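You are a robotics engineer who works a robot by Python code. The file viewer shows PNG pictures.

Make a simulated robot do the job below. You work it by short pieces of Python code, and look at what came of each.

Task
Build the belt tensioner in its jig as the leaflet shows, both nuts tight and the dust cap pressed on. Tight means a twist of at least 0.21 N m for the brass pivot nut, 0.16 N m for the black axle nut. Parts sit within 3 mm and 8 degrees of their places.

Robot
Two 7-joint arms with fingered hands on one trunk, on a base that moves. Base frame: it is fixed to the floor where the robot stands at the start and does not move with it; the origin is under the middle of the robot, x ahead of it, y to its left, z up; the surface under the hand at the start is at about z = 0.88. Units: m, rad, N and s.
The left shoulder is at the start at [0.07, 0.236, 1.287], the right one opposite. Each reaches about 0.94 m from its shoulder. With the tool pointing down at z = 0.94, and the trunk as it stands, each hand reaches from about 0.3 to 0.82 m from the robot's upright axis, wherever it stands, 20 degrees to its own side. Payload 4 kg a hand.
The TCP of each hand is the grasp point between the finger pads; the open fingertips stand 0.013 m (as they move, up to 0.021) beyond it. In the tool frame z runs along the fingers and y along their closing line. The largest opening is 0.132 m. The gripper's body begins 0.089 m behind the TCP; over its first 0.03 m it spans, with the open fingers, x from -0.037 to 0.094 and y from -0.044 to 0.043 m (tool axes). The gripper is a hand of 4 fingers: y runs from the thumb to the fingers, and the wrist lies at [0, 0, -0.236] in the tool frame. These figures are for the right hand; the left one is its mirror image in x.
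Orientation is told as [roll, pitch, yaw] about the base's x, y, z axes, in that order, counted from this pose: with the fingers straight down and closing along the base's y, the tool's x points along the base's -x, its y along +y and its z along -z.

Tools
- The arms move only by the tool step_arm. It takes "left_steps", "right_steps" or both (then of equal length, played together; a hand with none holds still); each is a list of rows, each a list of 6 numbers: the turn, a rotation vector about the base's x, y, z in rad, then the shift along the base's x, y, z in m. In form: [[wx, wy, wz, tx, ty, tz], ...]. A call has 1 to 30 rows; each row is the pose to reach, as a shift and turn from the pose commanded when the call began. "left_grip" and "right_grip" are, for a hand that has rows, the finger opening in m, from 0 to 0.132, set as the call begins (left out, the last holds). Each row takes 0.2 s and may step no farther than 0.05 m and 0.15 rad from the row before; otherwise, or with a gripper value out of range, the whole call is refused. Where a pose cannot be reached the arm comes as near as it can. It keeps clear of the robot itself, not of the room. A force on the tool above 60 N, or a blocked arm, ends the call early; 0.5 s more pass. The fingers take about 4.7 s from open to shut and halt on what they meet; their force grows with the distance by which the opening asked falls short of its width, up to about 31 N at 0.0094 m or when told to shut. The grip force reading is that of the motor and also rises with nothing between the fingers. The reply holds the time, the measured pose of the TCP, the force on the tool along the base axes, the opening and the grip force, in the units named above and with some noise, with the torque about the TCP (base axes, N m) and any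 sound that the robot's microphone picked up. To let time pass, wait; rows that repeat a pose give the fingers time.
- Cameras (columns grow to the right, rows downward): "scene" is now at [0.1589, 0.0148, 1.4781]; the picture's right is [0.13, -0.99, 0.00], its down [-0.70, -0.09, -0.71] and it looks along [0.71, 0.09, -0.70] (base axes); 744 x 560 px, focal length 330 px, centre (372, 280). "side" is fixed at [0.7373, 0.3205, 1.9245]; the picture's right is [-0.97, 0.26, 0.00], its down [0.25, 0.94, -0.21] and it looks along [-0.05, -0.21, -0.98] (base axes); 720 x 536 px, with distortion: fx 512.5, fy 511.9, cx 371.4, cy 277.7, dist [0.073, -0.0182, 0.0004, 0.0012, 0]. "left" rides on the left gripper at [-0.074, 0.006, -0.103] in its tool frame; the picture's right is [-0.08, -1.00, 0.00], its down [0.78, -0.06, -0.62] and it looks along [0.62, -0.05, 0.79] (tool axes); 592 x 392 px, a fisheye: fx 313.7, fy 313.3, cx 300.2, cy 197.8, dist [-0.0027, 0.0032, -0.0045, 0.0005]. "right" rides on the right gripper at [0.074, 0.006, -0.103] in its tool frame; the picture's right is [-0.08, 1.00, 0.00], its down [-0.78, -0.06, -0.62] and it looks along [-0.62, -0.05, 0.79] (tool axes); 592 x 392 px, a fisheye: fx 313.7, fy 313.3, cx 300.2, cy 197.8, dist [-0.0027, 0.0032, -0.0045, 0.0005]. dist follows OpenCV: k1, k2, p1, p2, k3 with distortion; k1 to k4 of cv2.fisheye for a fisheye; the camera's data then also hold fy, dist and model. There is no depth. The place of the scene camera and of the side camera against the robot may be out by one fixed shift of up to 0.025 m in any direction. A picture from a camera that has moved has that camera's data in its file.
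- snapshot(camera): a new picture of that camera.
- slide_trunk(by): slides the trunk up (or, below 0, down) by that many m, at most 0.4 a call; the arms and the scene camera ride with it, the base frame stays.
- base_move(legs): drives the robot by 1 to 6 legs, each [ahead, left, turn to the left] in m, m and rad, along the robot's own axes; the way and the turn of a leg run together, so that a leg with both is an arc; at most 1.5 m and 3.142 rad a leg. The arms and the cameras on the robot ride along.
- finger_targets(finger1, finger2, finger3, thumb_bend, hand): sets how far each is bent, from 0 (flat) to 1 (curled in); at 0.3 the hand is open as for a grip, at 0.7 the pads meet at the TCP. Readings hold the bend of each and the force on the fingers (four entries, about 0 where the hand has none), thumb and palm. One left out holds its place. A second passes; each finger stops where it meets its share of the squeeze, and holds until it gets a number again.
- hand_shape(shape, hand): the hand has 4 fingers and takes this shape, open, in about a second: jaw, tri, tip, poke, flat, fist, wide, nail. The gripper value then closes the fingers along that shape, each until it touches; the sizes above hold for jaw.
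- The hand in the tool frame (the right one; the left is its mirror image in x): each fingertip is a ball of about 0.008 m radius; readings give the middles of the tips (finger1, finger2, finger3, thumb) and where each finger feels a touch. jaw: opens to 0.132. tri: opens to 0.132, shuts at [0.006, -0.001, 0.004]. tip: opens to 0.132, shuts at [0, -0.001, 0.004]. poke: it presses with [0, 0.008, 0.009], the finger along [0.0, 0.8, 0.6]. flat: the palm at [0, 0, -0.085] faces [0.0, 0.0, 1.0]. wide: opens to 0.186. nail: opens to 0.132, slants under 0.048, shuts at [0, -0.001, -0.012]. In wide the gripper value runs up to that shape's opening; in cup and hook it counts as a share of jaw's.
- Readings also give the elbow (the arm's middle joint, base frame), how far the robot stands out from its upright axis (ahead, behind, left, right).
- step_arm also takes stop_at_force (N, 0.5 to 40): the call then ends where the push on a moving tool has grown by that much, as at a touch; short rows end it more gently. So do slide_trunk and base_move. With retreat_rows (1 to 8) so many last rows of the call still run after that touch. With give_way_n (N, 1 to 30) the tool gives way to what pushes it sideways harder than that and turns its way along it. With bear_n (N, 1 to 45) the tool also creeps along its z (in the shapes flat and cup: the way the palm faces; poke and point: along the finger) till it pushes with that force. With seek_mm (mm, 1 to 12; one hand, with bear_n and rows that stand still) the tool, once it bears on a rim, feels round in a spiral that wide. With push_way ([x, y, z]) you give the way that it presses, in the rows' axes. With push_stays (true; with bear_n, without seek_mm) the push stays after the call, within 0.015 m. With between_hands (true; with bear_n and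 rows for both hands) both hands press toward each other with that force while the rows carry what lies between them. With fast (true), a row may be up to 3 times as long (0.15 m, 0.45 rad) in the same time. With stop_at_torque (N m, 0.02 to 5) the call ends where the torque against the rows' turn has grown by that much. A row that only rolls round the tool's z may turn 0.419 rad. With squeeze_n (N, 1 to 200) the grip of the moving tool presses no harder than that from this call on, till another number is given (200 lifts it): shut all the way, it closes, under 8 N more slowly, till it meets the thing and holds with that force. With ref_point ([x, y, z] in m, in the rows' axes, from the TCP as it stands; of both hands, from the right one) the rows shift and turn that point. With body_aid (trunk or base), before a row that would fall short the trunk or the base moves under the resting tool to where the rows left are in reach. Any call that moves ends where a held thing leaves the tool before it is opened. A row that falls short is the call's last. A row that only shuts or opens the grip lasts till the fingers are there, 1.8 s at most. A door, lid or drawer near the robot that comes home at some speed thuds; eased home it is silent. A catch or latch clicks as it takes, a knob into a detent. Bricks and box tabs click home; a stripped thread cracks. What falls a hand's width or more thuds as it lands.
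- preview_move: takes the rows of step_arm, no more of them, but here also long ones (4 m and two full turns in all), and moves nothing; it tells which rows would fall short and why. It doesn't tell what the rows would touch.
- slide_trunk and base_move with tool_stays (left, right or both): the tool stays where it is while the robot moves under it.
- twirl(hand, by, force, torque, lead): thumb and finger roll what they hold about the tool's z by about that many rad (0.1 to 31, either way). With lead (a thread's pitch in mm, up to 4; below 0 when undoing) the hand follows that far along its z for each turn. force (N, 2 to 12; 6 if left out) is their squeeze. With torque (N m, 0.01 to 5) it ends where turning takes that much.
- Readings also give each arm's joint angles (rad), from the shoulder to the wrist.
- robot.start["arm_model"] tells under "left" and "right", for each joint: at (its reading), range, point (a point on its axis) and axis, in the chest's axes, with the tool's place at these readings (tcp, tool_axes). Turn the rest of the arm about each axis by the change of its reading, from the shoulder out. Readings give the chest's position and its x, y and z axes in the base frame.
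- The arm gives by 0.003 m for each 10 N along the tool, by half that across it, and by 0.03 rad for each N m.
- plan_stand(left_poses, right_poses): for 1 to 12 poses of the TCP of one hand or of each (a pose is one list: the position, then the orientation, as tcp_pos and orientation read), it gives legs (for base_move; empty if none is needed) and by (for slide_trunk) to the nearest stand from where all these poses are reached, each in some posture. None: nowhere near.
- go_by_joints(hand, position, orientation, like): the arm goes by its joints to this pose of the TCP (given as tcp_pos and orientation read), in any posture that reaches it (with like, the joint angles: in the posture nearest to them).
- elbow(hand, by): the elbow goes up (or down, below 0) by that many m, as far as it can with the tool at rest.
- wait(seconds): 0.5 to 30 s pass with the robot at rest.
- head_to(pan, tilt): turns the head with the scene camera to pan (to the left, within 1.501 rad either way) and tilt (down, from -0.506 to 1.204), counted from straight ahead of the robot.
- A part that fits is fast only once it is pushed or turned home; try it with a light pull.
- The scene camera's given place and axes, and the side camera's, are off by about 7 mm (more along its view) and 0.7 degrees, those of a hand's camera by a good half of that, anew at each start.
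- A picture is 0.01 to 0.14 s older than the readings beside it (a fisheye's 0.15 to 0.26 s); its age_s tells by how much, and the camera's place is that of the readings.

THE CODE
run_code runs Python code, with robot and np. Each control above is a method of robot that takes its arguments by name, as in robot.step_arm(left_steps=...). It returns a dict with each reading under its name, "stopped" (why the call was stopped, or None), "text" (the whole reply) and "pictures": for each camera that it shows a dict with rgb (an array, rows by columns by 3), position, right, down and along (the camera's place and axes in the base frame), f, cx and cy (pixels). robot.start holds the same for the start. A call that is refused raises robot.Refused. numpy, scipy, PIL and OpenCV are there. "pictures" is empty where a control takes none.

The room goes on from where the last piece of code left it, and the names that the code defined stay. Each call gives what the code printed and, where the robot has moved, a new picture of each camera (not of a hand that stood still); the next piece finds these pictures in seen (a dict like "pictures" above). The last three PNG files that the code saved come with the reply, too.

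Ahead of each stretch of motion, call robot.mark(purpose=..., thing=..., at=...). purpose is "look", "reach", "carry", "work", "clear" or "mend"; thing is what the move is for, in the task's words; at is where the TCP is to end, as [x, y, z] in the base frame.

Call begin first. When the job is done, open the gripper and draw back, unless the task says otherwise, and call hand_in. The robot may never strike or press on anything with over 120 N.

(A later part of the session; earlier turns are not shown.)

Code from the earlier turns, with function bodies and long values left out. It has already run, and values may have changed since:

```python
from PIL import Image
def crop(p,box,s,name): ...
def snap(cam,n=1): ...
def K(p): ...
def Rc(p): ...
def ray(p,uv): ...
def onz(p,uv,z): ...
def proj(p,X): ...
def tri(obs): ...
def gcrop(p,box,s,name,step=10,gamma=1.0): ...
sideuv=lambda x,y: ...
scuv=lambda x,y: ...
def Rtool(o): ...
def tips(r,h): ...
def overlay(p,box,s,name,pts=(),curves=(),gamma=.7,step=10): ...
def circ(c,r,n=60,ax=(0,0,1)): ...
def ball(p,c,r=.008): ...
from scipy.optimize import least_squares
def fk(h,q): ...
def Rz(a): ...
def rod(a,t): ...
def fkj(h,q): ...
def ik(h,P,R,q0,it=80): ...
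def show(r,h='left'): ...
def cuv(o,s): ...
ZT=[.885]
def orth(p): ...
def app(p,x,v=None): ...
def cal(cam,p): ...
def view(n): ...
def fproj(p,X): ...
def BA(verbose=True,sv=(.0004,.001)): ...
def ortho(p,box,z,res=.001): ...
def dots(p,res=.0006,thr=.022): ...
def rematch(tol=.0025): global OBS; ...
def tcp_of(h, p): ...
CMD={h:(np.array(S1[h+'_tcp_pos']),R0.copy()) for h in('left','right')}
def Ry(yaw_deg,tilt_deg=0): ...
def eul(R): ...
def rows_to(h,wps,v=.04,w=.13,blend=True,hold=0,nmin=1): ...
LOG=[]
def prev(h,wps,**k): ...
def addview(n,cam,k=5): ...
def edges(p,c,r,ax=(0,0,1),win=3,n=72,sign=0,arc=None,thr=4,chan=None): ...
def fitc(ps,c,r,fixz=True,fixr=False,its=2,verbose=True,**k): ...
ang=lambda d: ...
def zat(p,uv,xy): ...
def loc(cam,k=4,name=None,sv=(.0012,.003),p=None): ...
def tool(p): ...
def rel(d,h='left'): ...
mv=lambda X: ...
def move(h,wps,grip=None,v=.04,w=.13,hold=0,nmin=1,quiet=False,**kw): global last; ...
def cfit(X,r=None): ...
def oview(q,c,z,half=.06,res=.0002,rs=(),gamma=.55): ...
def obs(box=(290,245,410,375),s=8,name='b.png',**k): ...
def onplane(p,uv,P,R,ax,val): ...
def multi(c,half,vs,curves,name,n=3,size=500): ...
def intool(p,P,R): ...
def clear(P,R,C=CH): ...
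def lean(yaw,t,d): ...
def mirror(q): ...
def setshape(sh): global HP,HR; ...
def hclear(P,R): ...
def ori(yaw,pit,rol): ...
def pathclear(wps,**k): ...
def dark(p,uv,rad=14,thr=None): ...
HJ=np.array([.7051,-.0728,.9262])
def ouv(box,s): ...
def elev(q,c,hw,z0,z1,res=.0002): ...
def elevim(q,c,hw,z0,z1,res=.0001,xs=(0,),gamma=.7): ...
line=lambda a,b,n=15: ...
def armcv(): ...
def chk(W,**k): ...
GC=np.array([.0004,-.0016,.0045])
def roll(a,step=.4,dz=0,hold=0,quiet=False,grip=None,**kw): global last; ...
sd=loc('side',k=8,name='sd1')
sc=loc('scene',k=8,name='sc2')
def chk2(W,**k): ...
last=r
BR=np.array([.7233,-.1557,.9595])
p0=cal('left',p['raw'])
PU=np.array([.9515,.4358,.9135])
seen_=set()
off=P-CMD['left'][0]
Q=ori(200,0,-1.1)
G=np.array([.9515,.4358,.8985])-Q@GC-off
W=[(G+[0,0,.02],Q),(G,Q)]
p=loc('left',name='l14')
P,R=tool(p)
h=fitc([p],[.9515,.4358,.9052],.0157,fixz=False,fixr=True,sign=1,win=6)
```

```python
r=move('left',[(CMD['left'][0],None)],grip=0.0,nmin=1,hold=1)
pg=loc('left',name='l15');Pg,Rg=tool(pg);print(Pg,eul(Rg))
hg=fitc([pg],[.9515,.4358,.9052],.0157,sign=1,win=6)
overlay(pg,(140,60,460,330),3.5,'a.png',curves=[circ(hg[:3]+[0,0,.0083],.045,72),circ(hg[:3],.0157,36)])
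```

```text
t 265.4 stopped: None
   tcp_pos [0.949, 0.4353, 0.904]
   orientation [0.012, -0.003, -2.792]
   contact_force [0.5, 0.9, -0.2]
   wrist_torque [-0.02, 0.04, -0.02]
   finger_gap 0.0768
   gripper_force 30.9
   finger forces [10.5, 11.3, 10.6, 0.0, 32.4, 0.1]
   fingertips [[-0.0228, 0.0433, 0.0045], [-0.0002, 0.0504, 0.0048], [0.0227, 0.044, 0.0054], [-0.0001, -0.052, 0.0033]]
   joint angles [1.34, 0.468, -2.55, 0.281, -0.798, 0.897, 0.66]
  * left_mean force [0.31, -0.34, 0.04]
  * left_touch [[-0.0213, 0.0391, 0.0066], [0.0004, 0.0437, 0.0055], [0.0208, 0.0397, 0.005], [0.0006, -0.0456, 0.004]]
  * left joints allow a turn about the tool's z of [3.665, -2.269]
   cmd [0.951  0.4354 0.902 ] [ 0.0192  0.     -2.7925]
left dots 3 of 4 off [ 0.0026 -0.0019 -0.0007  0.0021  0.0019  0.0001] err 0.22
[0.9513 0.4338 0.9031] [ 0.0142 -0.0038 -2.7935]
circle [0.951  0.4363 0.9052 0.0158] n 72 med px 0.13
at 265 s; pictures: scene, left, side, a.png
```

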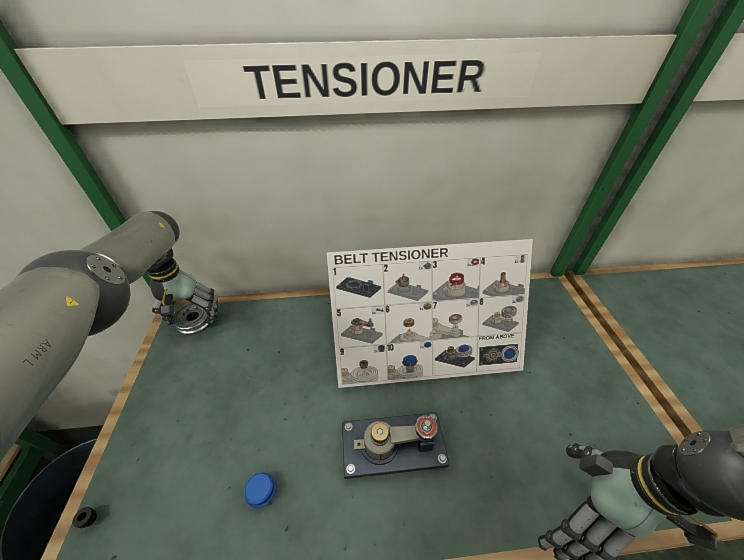

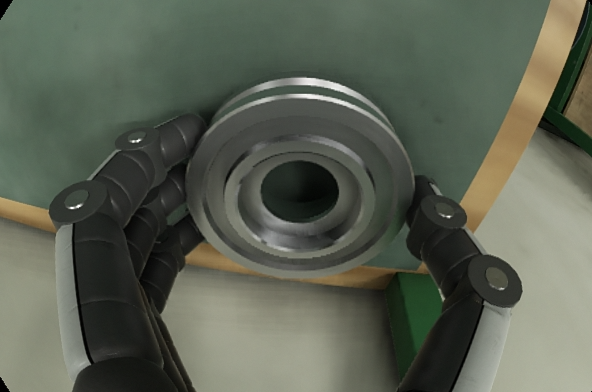

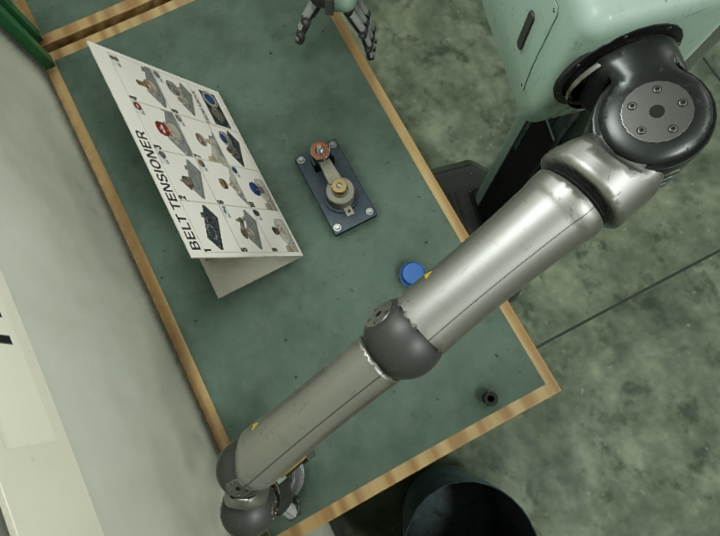

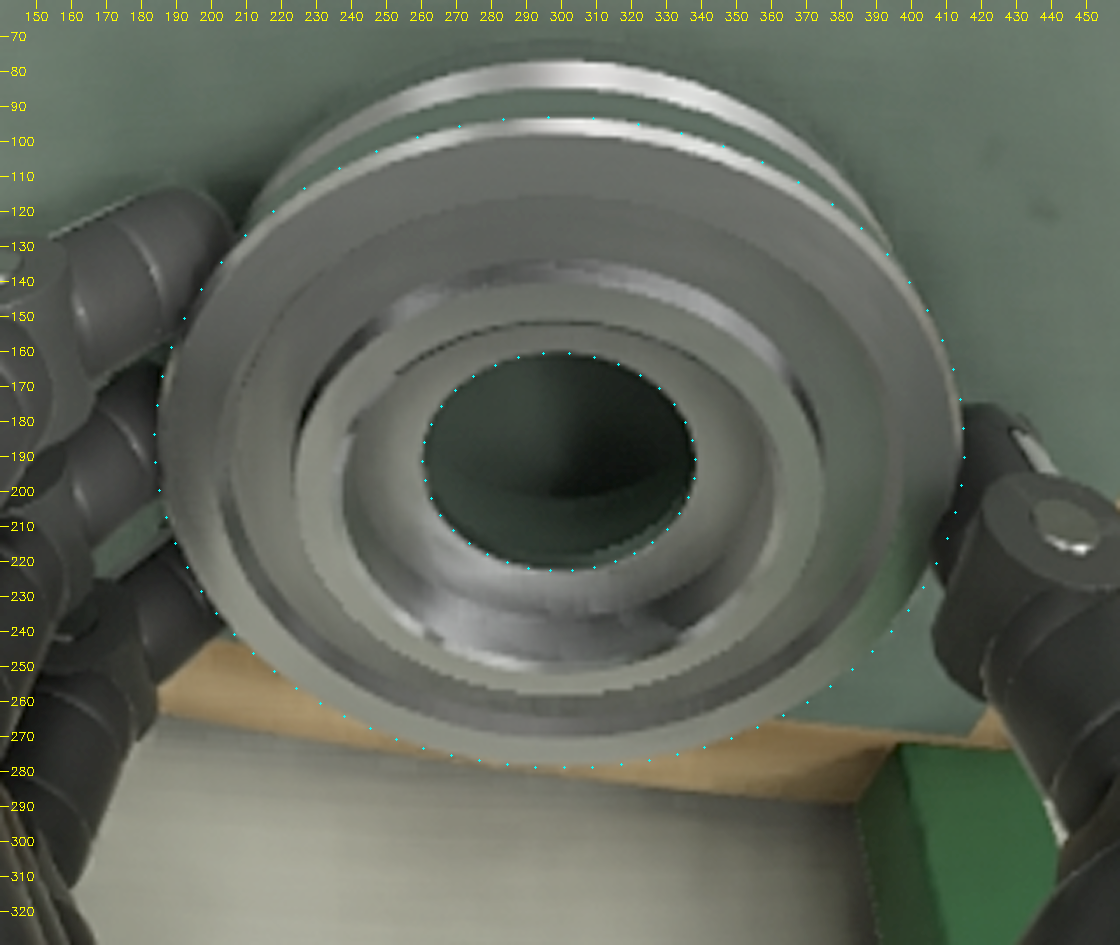

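```python
robot.mark(purpose='carry',thing='pulley',at=[.723,-.156,.96])
ph=hg[:3].copy();pt=ph+[0,0,.0083];pb=np.r_[ph[:2],ZT[0]]
r=move('left',[(CMD['left'][0]+[-.002,-.001,.012],None)],v=.005,hold=2)
p=loc('left');P,R=tool(p);print(P,eul(R),mv(ph))
fitc([p],mv(ph),.0158,sign=1,win=6,fixz=False,fixr=True)
overlay(p,(140,60,460,330),3.5,'a.png',curves=[mv(circ(pt,.045,72)),mv(circ(ph,.0157,36))])
```

```text
t 267.4 stopped: None
   tcp_pos [0.9492, 0.4338, 0.9153]
   orientation [0.012, -0.003, -2.794]
   contact_force [0.1, -0.6, -4.7]
   wrist_torque [0.03, -0.06, 0.01]
   finger_gap 0.0767
   gripper_force 30.7
   finger forces [10.8, 11.7, 10.9, 0.0, 32.9, 0.0]
   fingertips [[-0.0228, 0.0433, 0.0045], [0.0004, 0.0493, 0.0046], [0.0227, 0.044, 0.0054], [-0.0001, -0.052, 0.0033]]
   joint angles [1.377, 0.489, -2.471, 0.319, -0.899, 0.831, 0.567]
  * left_mean force [0.0, -0.02, -3.76]
  * left_touch [[-0.0205, 0.038, 0.0051], [-0.0008, 0.0447, 0.0047], [0.0213, 0.0401, 0.0054], [-0.0004, -0.0449, 0.0033]]
  * left joints allow a turn about the tool's z of [3.665, -2.443]
   cmd [0.949  0.4344 0.914 ] [ 0.0192  0.     -2.7925]
left dots 2 of 2 off [ 0.0018 -0.0011 -0.0002  0.001   0.0015  0.0012] err 0.66
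[0.9497 0.4326 0.9153] [ 0.015  -0.0017 -2.7929] [0.9494 0.4351 0.9174]
circle [0.9495 0.4348 0.9172 0.0158] n 72 med px 0.1
at 267 s; pictures: scene, left, side, a.png
```

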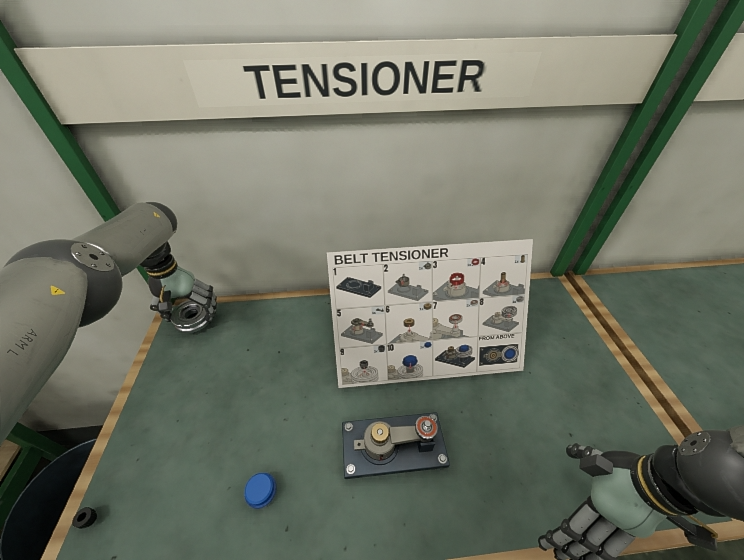

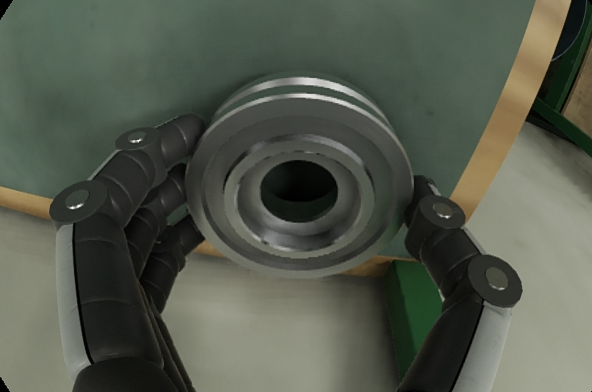

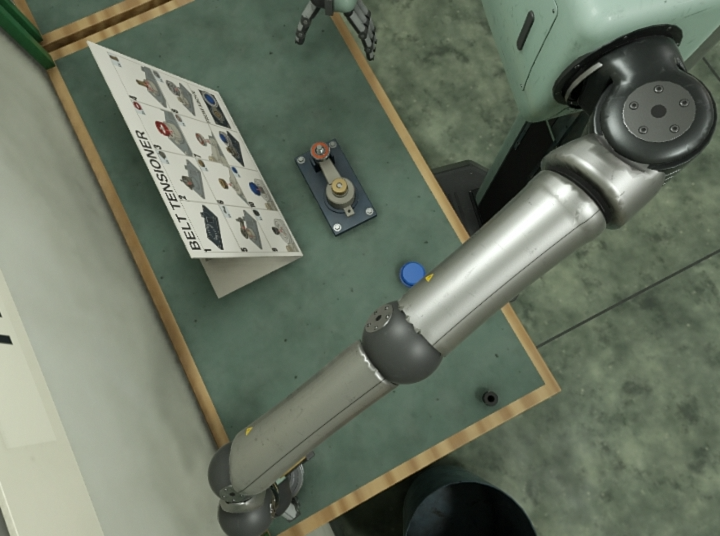

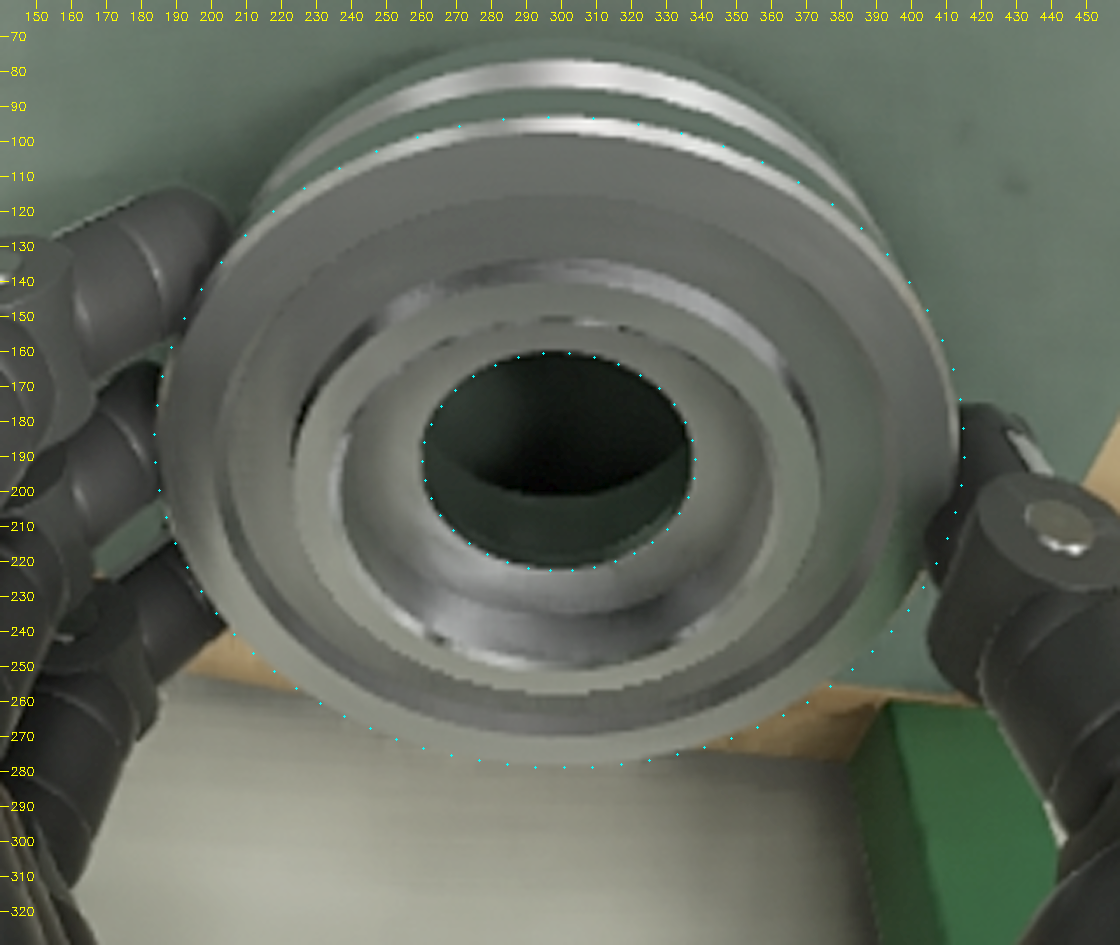

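```python
Qy=lambda y:Rtool([.018,-.006,np.radians(y)])
Q=Qy(140)
d=(pb-Pg)@Rg@Q.T;print(d)
G=np.r_[BR[:2],.965]-d+[.0015,.0022,0]
W=[([.925,.41,.945],Qy(197)),([.86,.34,.975],Qy(190)),([.73,.15,1.0],Qy(165)),([.70,-.03,1.012],Qy(148)),(np.r_[G[:2],1.008],Q)]
chk2(W);prev('left',W+[(G,Q)])
r=move('left',W,v=.03,hold=0)
r=move('left',[(G,Q)],v=.006,hold=2,stop_at_force=6)
p=loc('left');P,R=tool(p);pr=loc('right');print(P,eul(R),mv(ph),mv(pb))
fitc([p],mv(ph),.0158,sign=0,win=3,fixz=True,fixr=True)
cs=[mv(circ(pt,.045,72)),mv(circ(pb,.045,72)),mv(circ(ph,.0157,36)),mv(circ(pb,.0205,48)),circ(BR,.02,48),circ(np.r_[BR[:2],.975],.006,24)]
overlay(p,(140,60,460,330),3.5,'a.png',curves=cs)
obs((265,265,385,365),8,'b.png',curves=cs)
```

```text
[ 0.0019  0.0015 -0.0196]
19 leaflet 0.109 panel 0.041
post 0.066
19 every row is in reach
left fingertips at the last pose, as now bent (base frame): [[0.677, -0.174, 0.981], [0.691, -0.193, 0.981], [0.712, -0.204, 0.981], [0.756, -0.116, 0.981]]
t 273.3 stopped: None
   tcp_pos [0.7231, -0.1561, 1.0082]
   orientation [0.017, -0.004, 2.444]
   contact_force [-0.9, 0.1, -3.6]
   wrist_torque [-0.03, 0.0, -0.03]
   finger_gap 0.0762
   gripper_force 30.7
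   finger forces [10.8, 11.6, 11.1, 0.0, 32.8, 0.0]
   fingertips [[-0.0228, 0.0433, 0.0045], [0.0004, 0.0493, 0.0046], [0.0227, 0.044, 0.0054], [-0.0002, -0.0519, 0.004]]
   joint angles [1.714, 0.017, -1.932, 1.78, -1.176, 0.077, 1.052]
  * left_touch [[-0.0204, 0.0393, 0.0063], [0.0004, 0.0439, 0.0051], [0.0207, 0.0401, 0.0051], [0.0007, -0.0449, 0.0037]]
  * left joints allow a turn about the tool's z of [4.363, -1.92]
   cmd [ 0.7229 -0.155   1.008 ] [ 0.018  -0.006   2.4435]
t 275.1 stopped: None
   tcp_pos [0.7219, -0.1554, 0.9855]
   orientation [0.017, -0.004, 2.444]
   contact_force [-0.9, 0.1, -4.6]
   wrist_torque [0.0, 0.01, 0.02]
   finger_gap 0.0762
   gripper_force 30.7
   finger forces [10.7, 11.7, 11.0, 0.0, 32.8, 0.0]
   fingertips [[-0.0228, 0.0433, 0.0045], [0.0004, 0.0493, 0.0046], [0.0227, 0.044, 0.0054], [-0.0002, -0.0519, 0.004]]
   joint angles [1.672, 0.007, -1.963, 1.752, -1.152, 0.038, 1.033]
  * left_mean force [0.47, 0.31, -3.66]
  * left_touch [[-0.0211, 0.039, 0.0064], [0.0006, 0.0443, 0.0045], [0.0214, 0.0403, 0.0049], [0.0002, -0.0463, 0.0042]]
  * left joints allow a turn about the tool's z of [4.014, -2.094]
   cmd [ 0.7229 -0.155   0.9846] [ 0.018  -0.006   2.4435]
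left dots 0 of 8 off [ 0.0007 -0.0017  0.0004  0.0021  0.0012  0.0013] err 1.52
right dots 16 of 16 off [-0.0004  0.0004 -0.0003  0.0005  0.0005  0.0003] err 0.26
[ 0.7239 -0.1557  0.9845] [ 0.0182 -0.0003  2.445 ] [ 0.7259 -0.1542  0.9865] [ 0.7259 -0.1543  0.9649]
circle [ 0.7254 -0.1542  0.9865  0.0158] n 72 med px 0.17
at 275 s; pictures: scene, left, side, a.png, b.png
```

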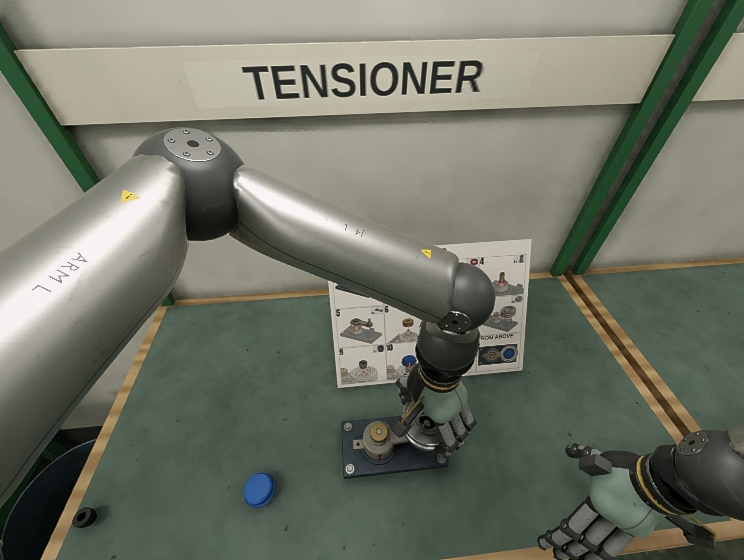

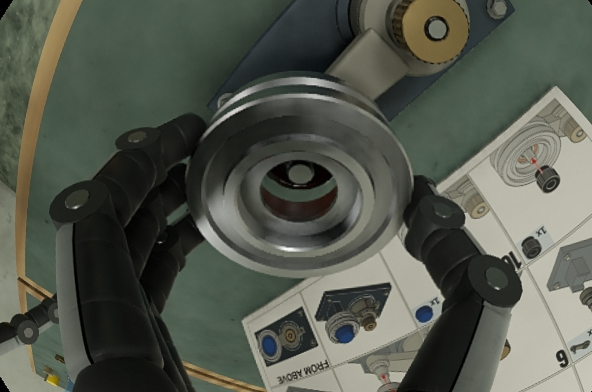

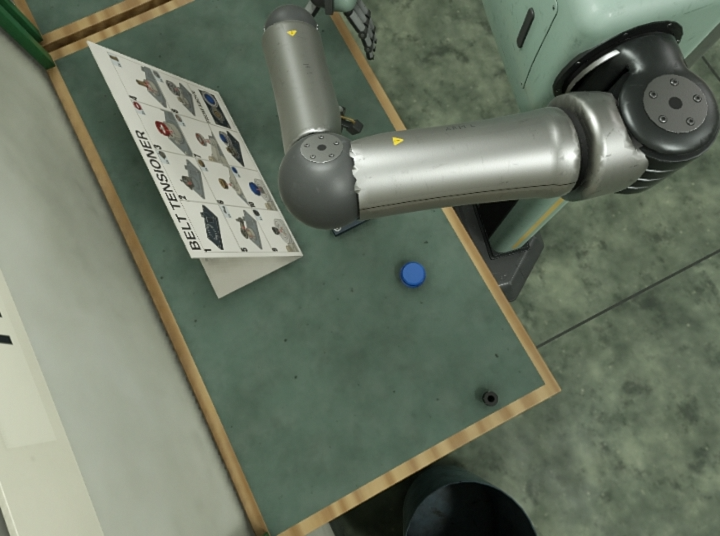

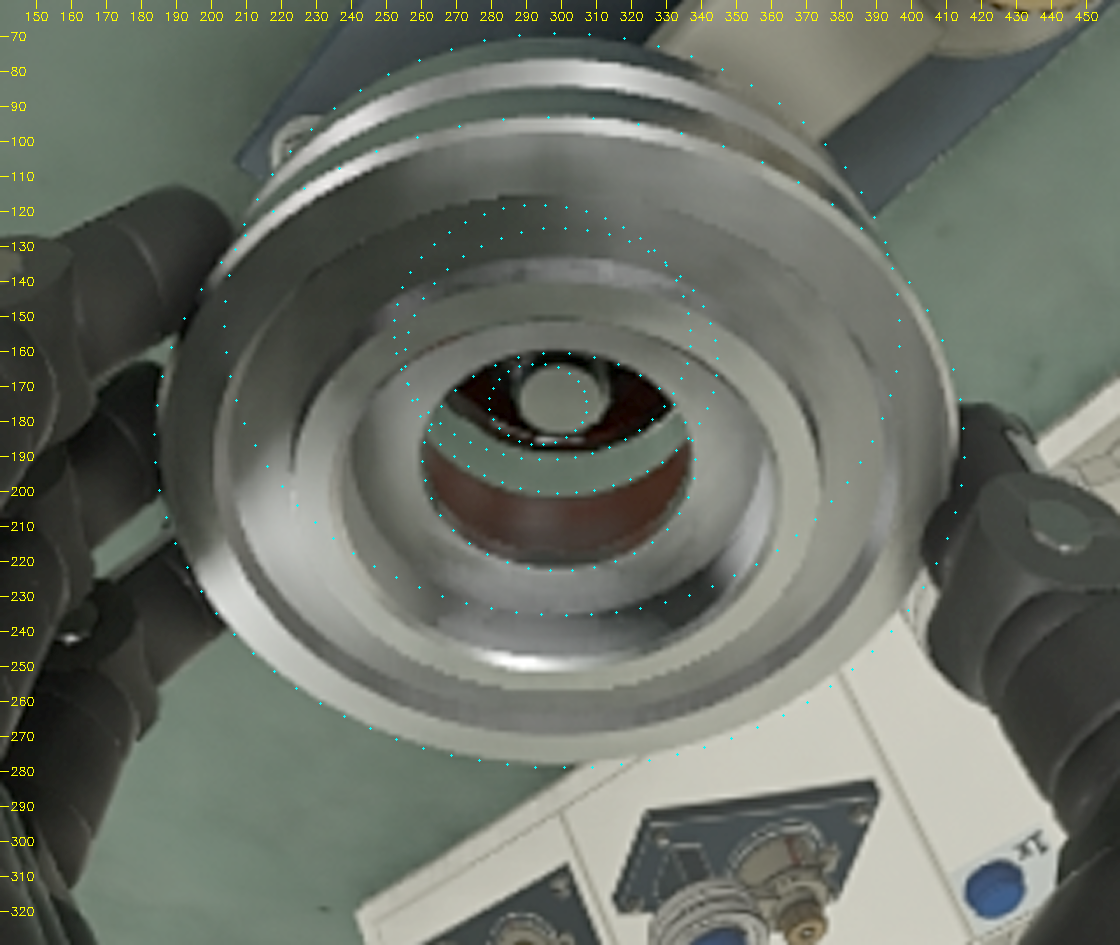

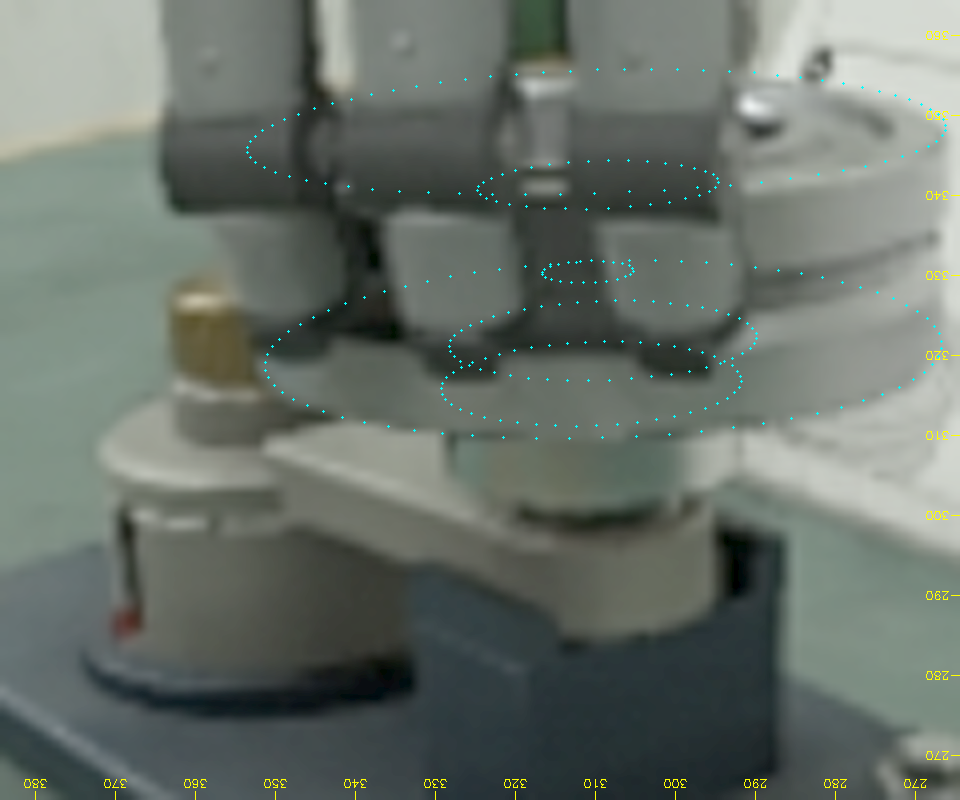

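```python
p0=cal('left',p['raw']);P,R=tool(p0);print(P,eul(R))
dz=last['left_tcp_pos'][2]+.0001-P[2];print('dz',dz)
hh=fitc([p0],mv(ph),.0158,sign=0,win=3,fixz=True,fixr=True)
a=fitc([p0],np.ravel(onz(p0,(299.3,174),.975-dz)),.005,sign=-1,win=2)
print('pulley bottom',mv(pb)+hh[:3]-mv(ph),'axle',a)
print('pivot stud',onz(p0,(435,28.5),.9595-dz),HJ)
# bearing far rim
print(onz(p0,(299,188.7),.9595-dz),np.linalg.norm(np.ravel(onz(p0,(299,188.7),.9595-dz))[:2]-a[:2]))
print('pocket rim',np.linalg.norm(np.ravel(onz(p0,(299,201),mv(pb)[2]))[:2]-mv(pb)[:2]))
```

```text
[ 0.7231 -0.1537  0.9839] [ 0.0173 -0.0026  2.4463]
dz 0.0016807021748397322
circle [ 0.7246 -0.1523  0.986   0.0158] n 72 med px 0.19
circle [ 0.7242 -0.1515  0.9733  0.005 ] n 68 med px 0.17
pulley bottom [ 0.7246 -0.1523  0.9644] axle [ 0.7242 -0.1515  0.9733  0.005 ]
pivot stud [ 0.7047 -0.0692  0.9578] [ 0.7051 -0.0728  0.9262]
[ 0.7396 -0.1633  0.9578] 0.019370022397700457
pocket rim 0.021007461750261892
at 275 s; pictures: none, as the robot has not moved
```

```python
c0=CMD['left'][0].copy()
r=move('left',[(c0+[-.0004,.0007,-.003],None),(c0+[-.0004,.0007,-.031],None)],v=.0025,hold=2,stop_at_force=9)
p=cal('left',snap('left',4));P,R=tool(p);pr=loc('right');print(P,eul(R),mv(ph),mv(pb))
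cs=[mv(circ(pt,.045,72)),mv(circ(ph,.0157,36))]
overlay(p,(140,60,460,330),3.5,'a.png',curves=cs)
obs((265,265,385,365),8,'b.png',curves=[circ(np.r_[BR[:2],r['left_tcp_pos'][2]-.0195],.045,72)])
```

```text
t 278.3 stopped: stopped in row 14 (left hand): the force on the tool changed by as much as was asked; the commanded pose now lies on the row's line, as far along as the tool got
   tcp_pos [0.7221, -0.1557, 0.9616]
   orientation [0.013, -0.003, 2.446]
   contact_force [-0.4, -0.3, -1.7]
   wrist_torque [0.01, -0.01, -0.01]
   finger_gap 0.0759
   gripper_force 30.7
   finger forces [11.4, 11.7, 11.6, 0.0, 33.8, 0.0]
   fingertips [[-0.0228, 0.0433, 0.0045], [0.0004, 0.0493, 0.0046], [0.0227, 0.044, 0.0054], [-0.0002, -0.0518, 0.0032]]
   joint angles [1.627, -0.005, -1.993, 1.721, -1.133, 0.002, 1.016]
  * left_touch [[-0.0215, 0.0381, 0.0054], [-0.0004, 0.0442, 0.0048], [0.0213, 0.0392, 0.0047], [-0.0002, -0.0459, 0.004]]
  * left joints allow a turn about the tool's z of [3.84, -2.094]
   cmd [ 0.7221 -0.1557  0.9616] [ 0.013 -0.003  2.446]
right dots 19 of 24 off [-0.      0.0004 -0.0006  0.0008 -0.0001  0.0005] err 0.19
[ 0.7216 -0.1549  0.9616] [ 0.0133 -0.0028  2.4468] [ 0.7235 -0.1534  0.9637] [ 0.7236 -0.1534  0.9421]
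at 278 s; pictures: scene, left, side, a.png, b.png
```

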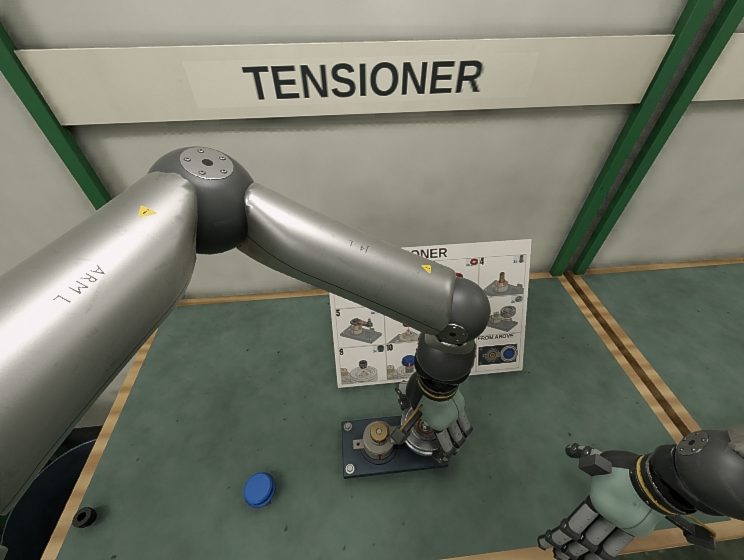

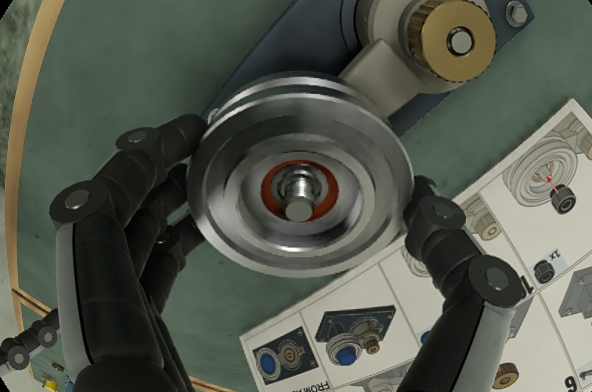

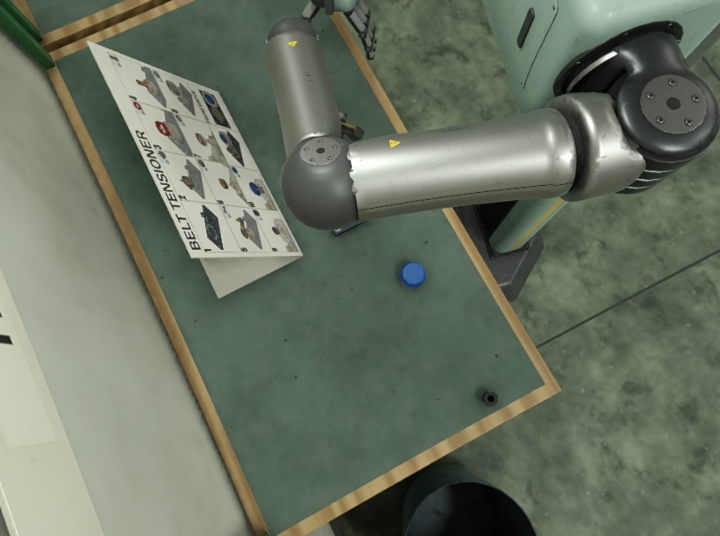

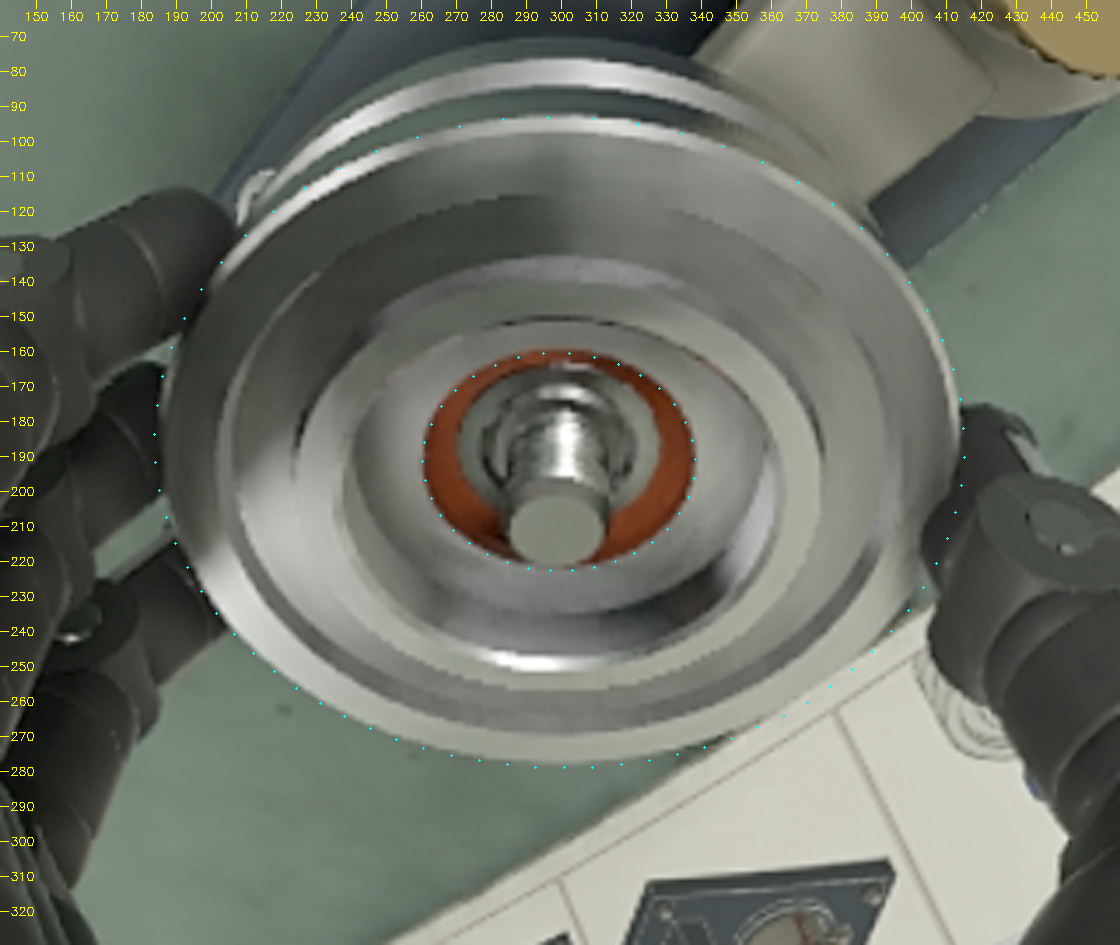

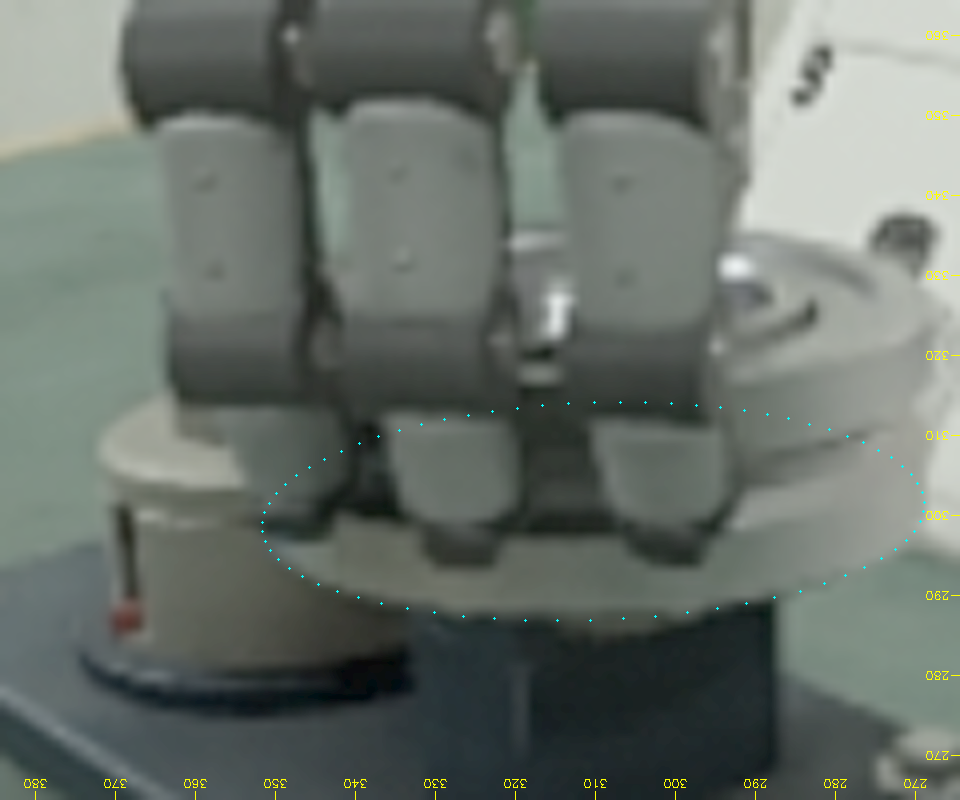

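```python
robot.mark(purpose='work',thing='pulley',at=[.722,-.156,.960])
CMD['left']=(CMD['left'][0],Qy(140))
r=move('left',[(CMD['left'][0],None)],nmin=6,bear_n=14)
p=cal('left',snap('left',4));P,R=tool(p);print(P,eul(R),mv(ph),mv(pb))
hh=fitc([p],mv(ph),.0158,sign=0,win=3,fixz=False,fixr=True)
a=fitc([p],np.ravel(onz(p,(299.3,211),.975)),.005,sign=0,win=2)
overlay(p,(220,120,380,280),6,'a.png',curves=[circ(hh[:3],.0158,36),circ(np.r_[hh[:2],hh[2]-.003],.012,36),circ(a[:3],.005,24)])
BK=np.array([.5277,.403,.904])
multi(BK,.025,['l11','l1','sd1','sc2','l2','l7'],[circ(BK,.0135,36),circ(np.r_[BK[:2],ZT[0]],.0135,36)],'b.png')
```

```text
t 279.6 stopped: None
   tcp_pos [0.7227, -0.1555, 0.9627]
   orientation [0.011, -0.001, 2.449]
   contact_force [-1.0, -0.6, 10.4]
   wrist_torque [0.13, -0.06, 0.04]
   finger_gap 0.0754
   gripper_force 31.3
   finger forces [12.0, 11.5, 11.6, 0.1, 34.0, 0.0]
   fingertips [[-0.0228, 0.0433, 0.0045], [0.0004, 0.0493, 0.0046], [0.0227, 0.044, 0.0054], [-0.0002, -0.052, 0.0032]]
   joint angles [1.625, -0.007, -1.995, 1.716, -1.133, -0.002, 1.012]
  * left_mean force [-0.53, -0.15, 8.01]
  * left_touch [[-0.021, 0.0379, 0.0051], [-0.0002, 0.0443, 0.005], [0.0206, 0.039, 0.005], [-0.0001, -0.0453, 0.005]]
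  * left joints allow a turn about the tool's z of [3.84, -2.094]
   cmd [ 0.7227 -0.1555  0.9627] [ 0.018  -0.006   2.4435]
[ 0.7219 -0.1558  0.9612] [0.011  0.0007 2.4455] [ 0.7238 -0.1543  0.9633] [ 0.7239 -0.1543  0.9417]
circle [ 0.7236 -0.1543  0.9636  0.0158] n 70 med px 0.17
circle [ 0.7235 -0.1544  0.975   0.005 ] n 69 med px 0.15
at 280 s; pictures: scene, side, a.png, b.png
```

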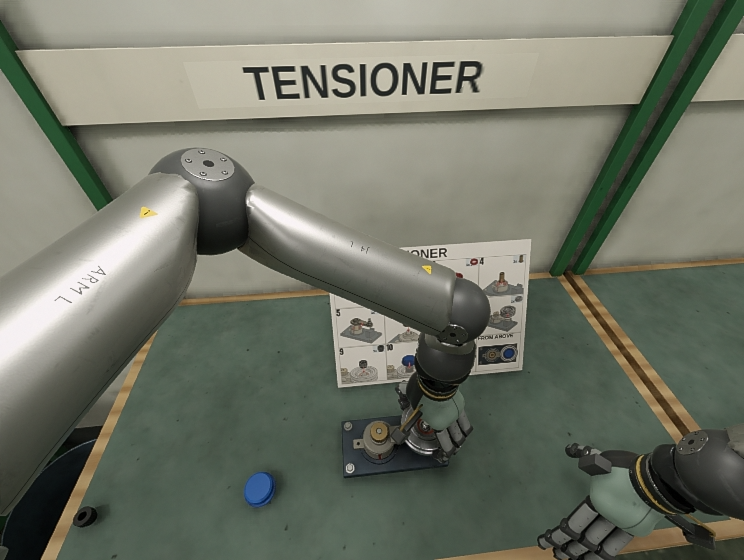

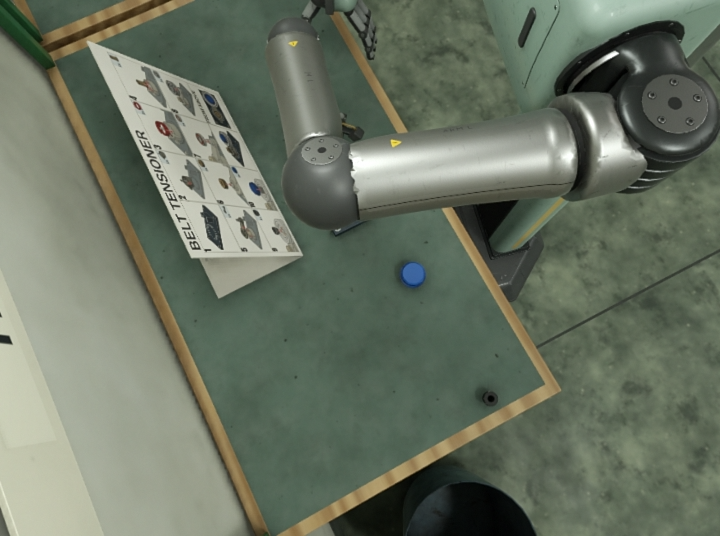

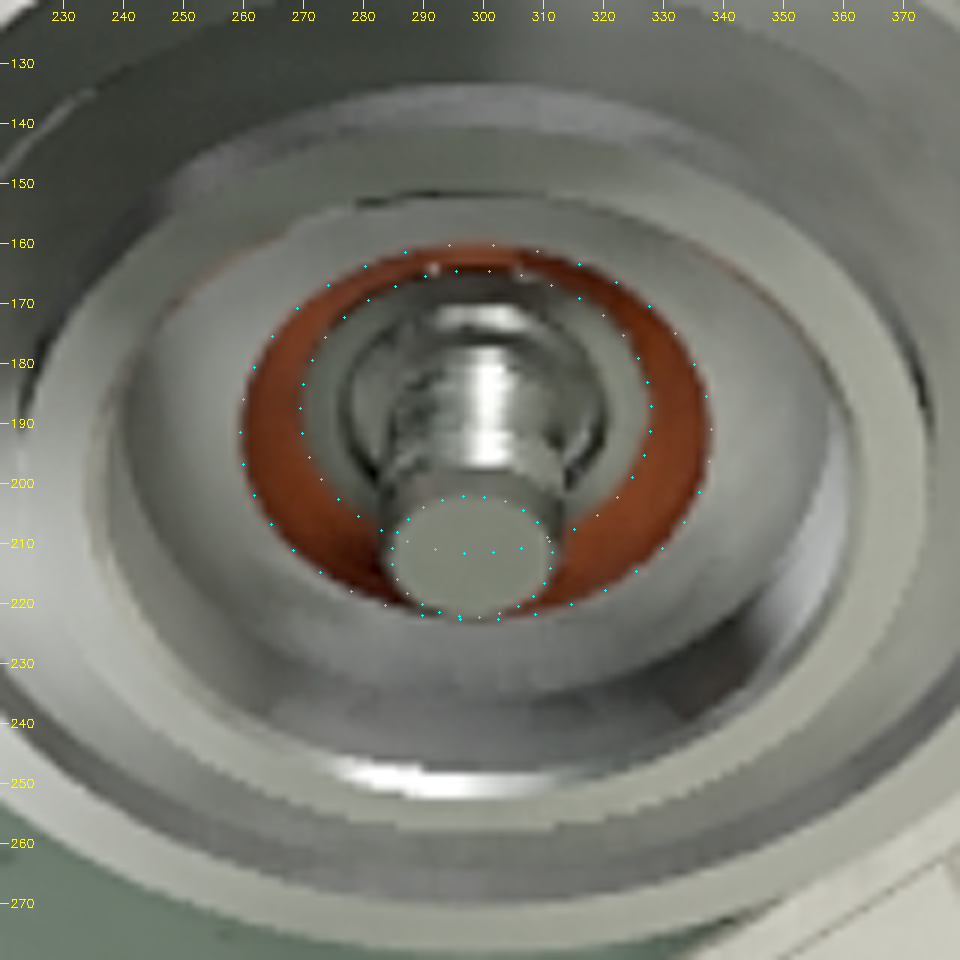

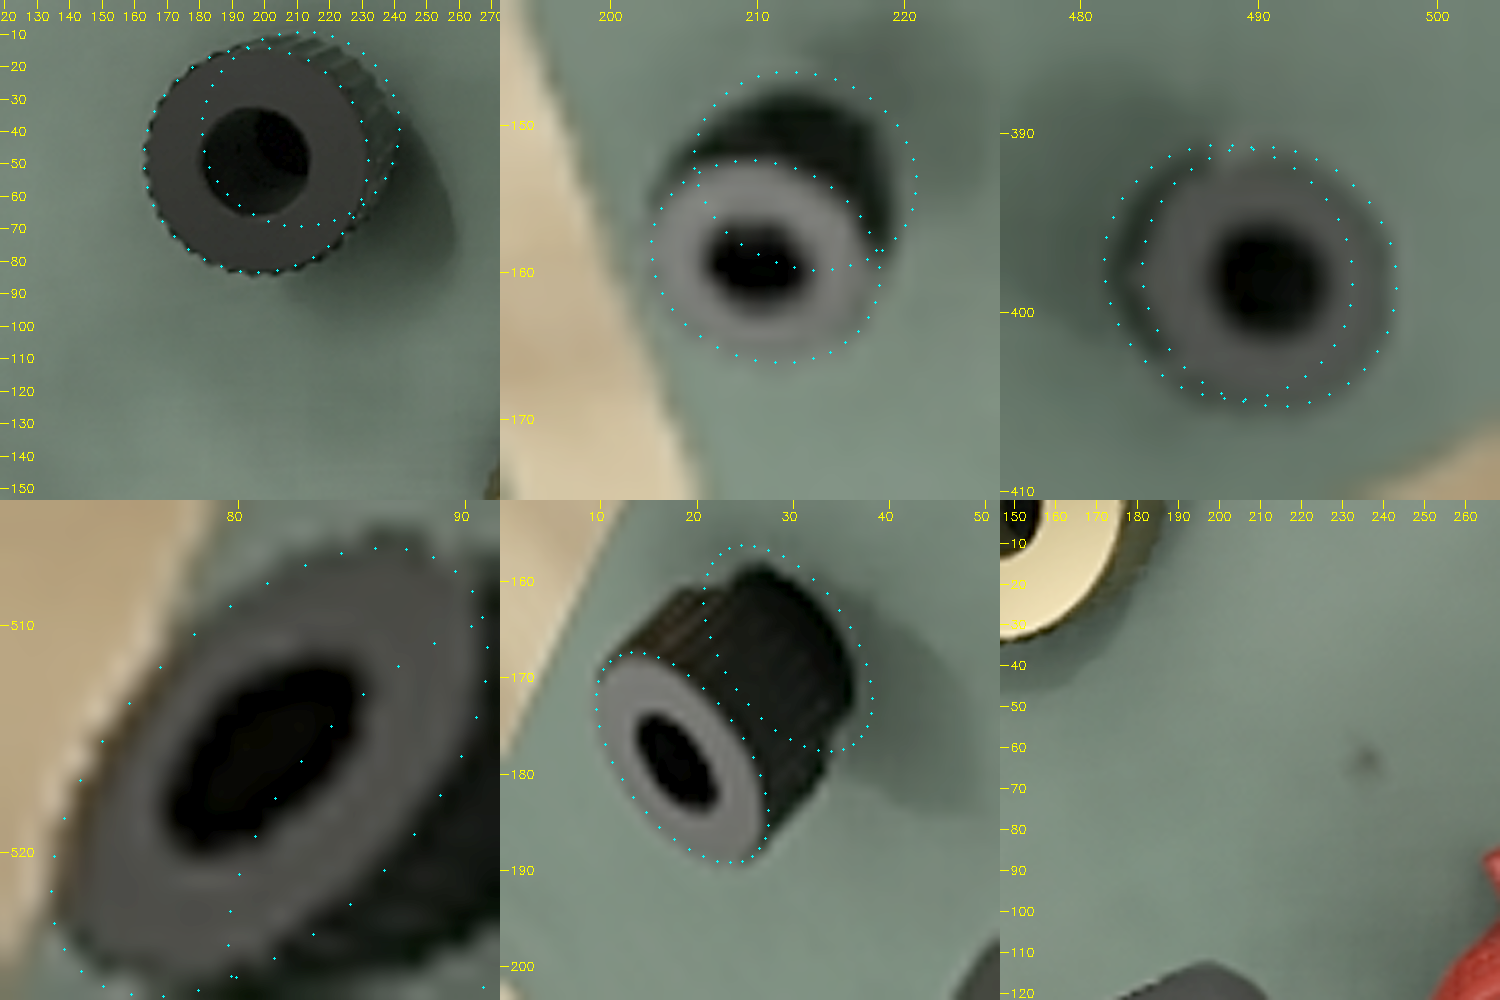

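```python
nb=fitc([view(n) for n in ('l11','l1','l2','sd1')],BK,.0065,fixz=False,sign=1,win=3)
nb2=fitc([view(n) for n in ('l11',)],nb[:3],.0135,fixz=True,sign=0,win=3)
i1=elevim(view('l2'),nb[:3],.02,.87,.915,res=.00007,xs=(0,.0105,.0135),gamma=.45)
Image.fromarray(i1).save('a.png')
# radial profile of the pulley from the held picture: near and far crossing of each ring
def ring(un,uf):
    def res(v):
        a=np.ravel(onz(pg,un,v[0]));b=np.ravel(onz(pg,uf,v[0]))
        return [np.linalg.norm(a[:2]-ph[:2])-v[1],np.linalg.norm(b[:2]-ph[:2])-v[1]]
    return least_squares(res,[.91,.02],x_scale=.001).x
print('hole',ring((299.3,160.3),(299.3,222.7)))
print('hub inner top',ring((299.3,151.2),(299.3,252)))
print('hub outer top',ring((299.3,140.3),(299.3,257.7)))
print('rim inner top',ring((299.3,115.3),(299.3,270)))
print('rim outer top',ring((299.3,98),(299.3,278.3)))
for r_ in LOG:
    if 'roll' in r_['text']: print(r_['text'][:200], [l for l in r_['text'].split('\n') if 'roll' in l])
print([(r_['time_s'],r_['left_tcp_pos'][2],r_['left_finger_gap']) for r_ in LOG if 130<r_['time_s']<238])
```

```text
circle [0.5283 0.4034 0.9052 0.0064] n 288 med px 0.18
circle [0.5287 0.4034 0.9052 0.0138] n 53 med px 0.4
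right is [-0.0768  0.997   0.    ]
hole [0.9053 0.0157]
hub inner top [0.9143 0.0247]
hub outer top [0.9141 0.0287]
rim inner top [0.914  0.0376]
rim outer top [0.9143 0.0436]
[(216.9, 0.9581, 0.0387), (219.3, 0.9579, 0.0387), (220.7, 0.9566, 0.0283), (221.8, 0.9568, 0.0275), (222.4, 0.9566, 0.027), (223.6, 0.9565, 0.0271), (224.5, 0.9565, 0.0271), (226.1, 0.9565, 0.0271), (227.8, 0.9569, 0.0504), (231.4, 0.9167, 0.0504), (233.4, 0.8961, 0.0492), (234.0, 0.8944, 0.0402), (235.5, 0.8994, 0.0357)]
at 280 s; pictures: a.png
```

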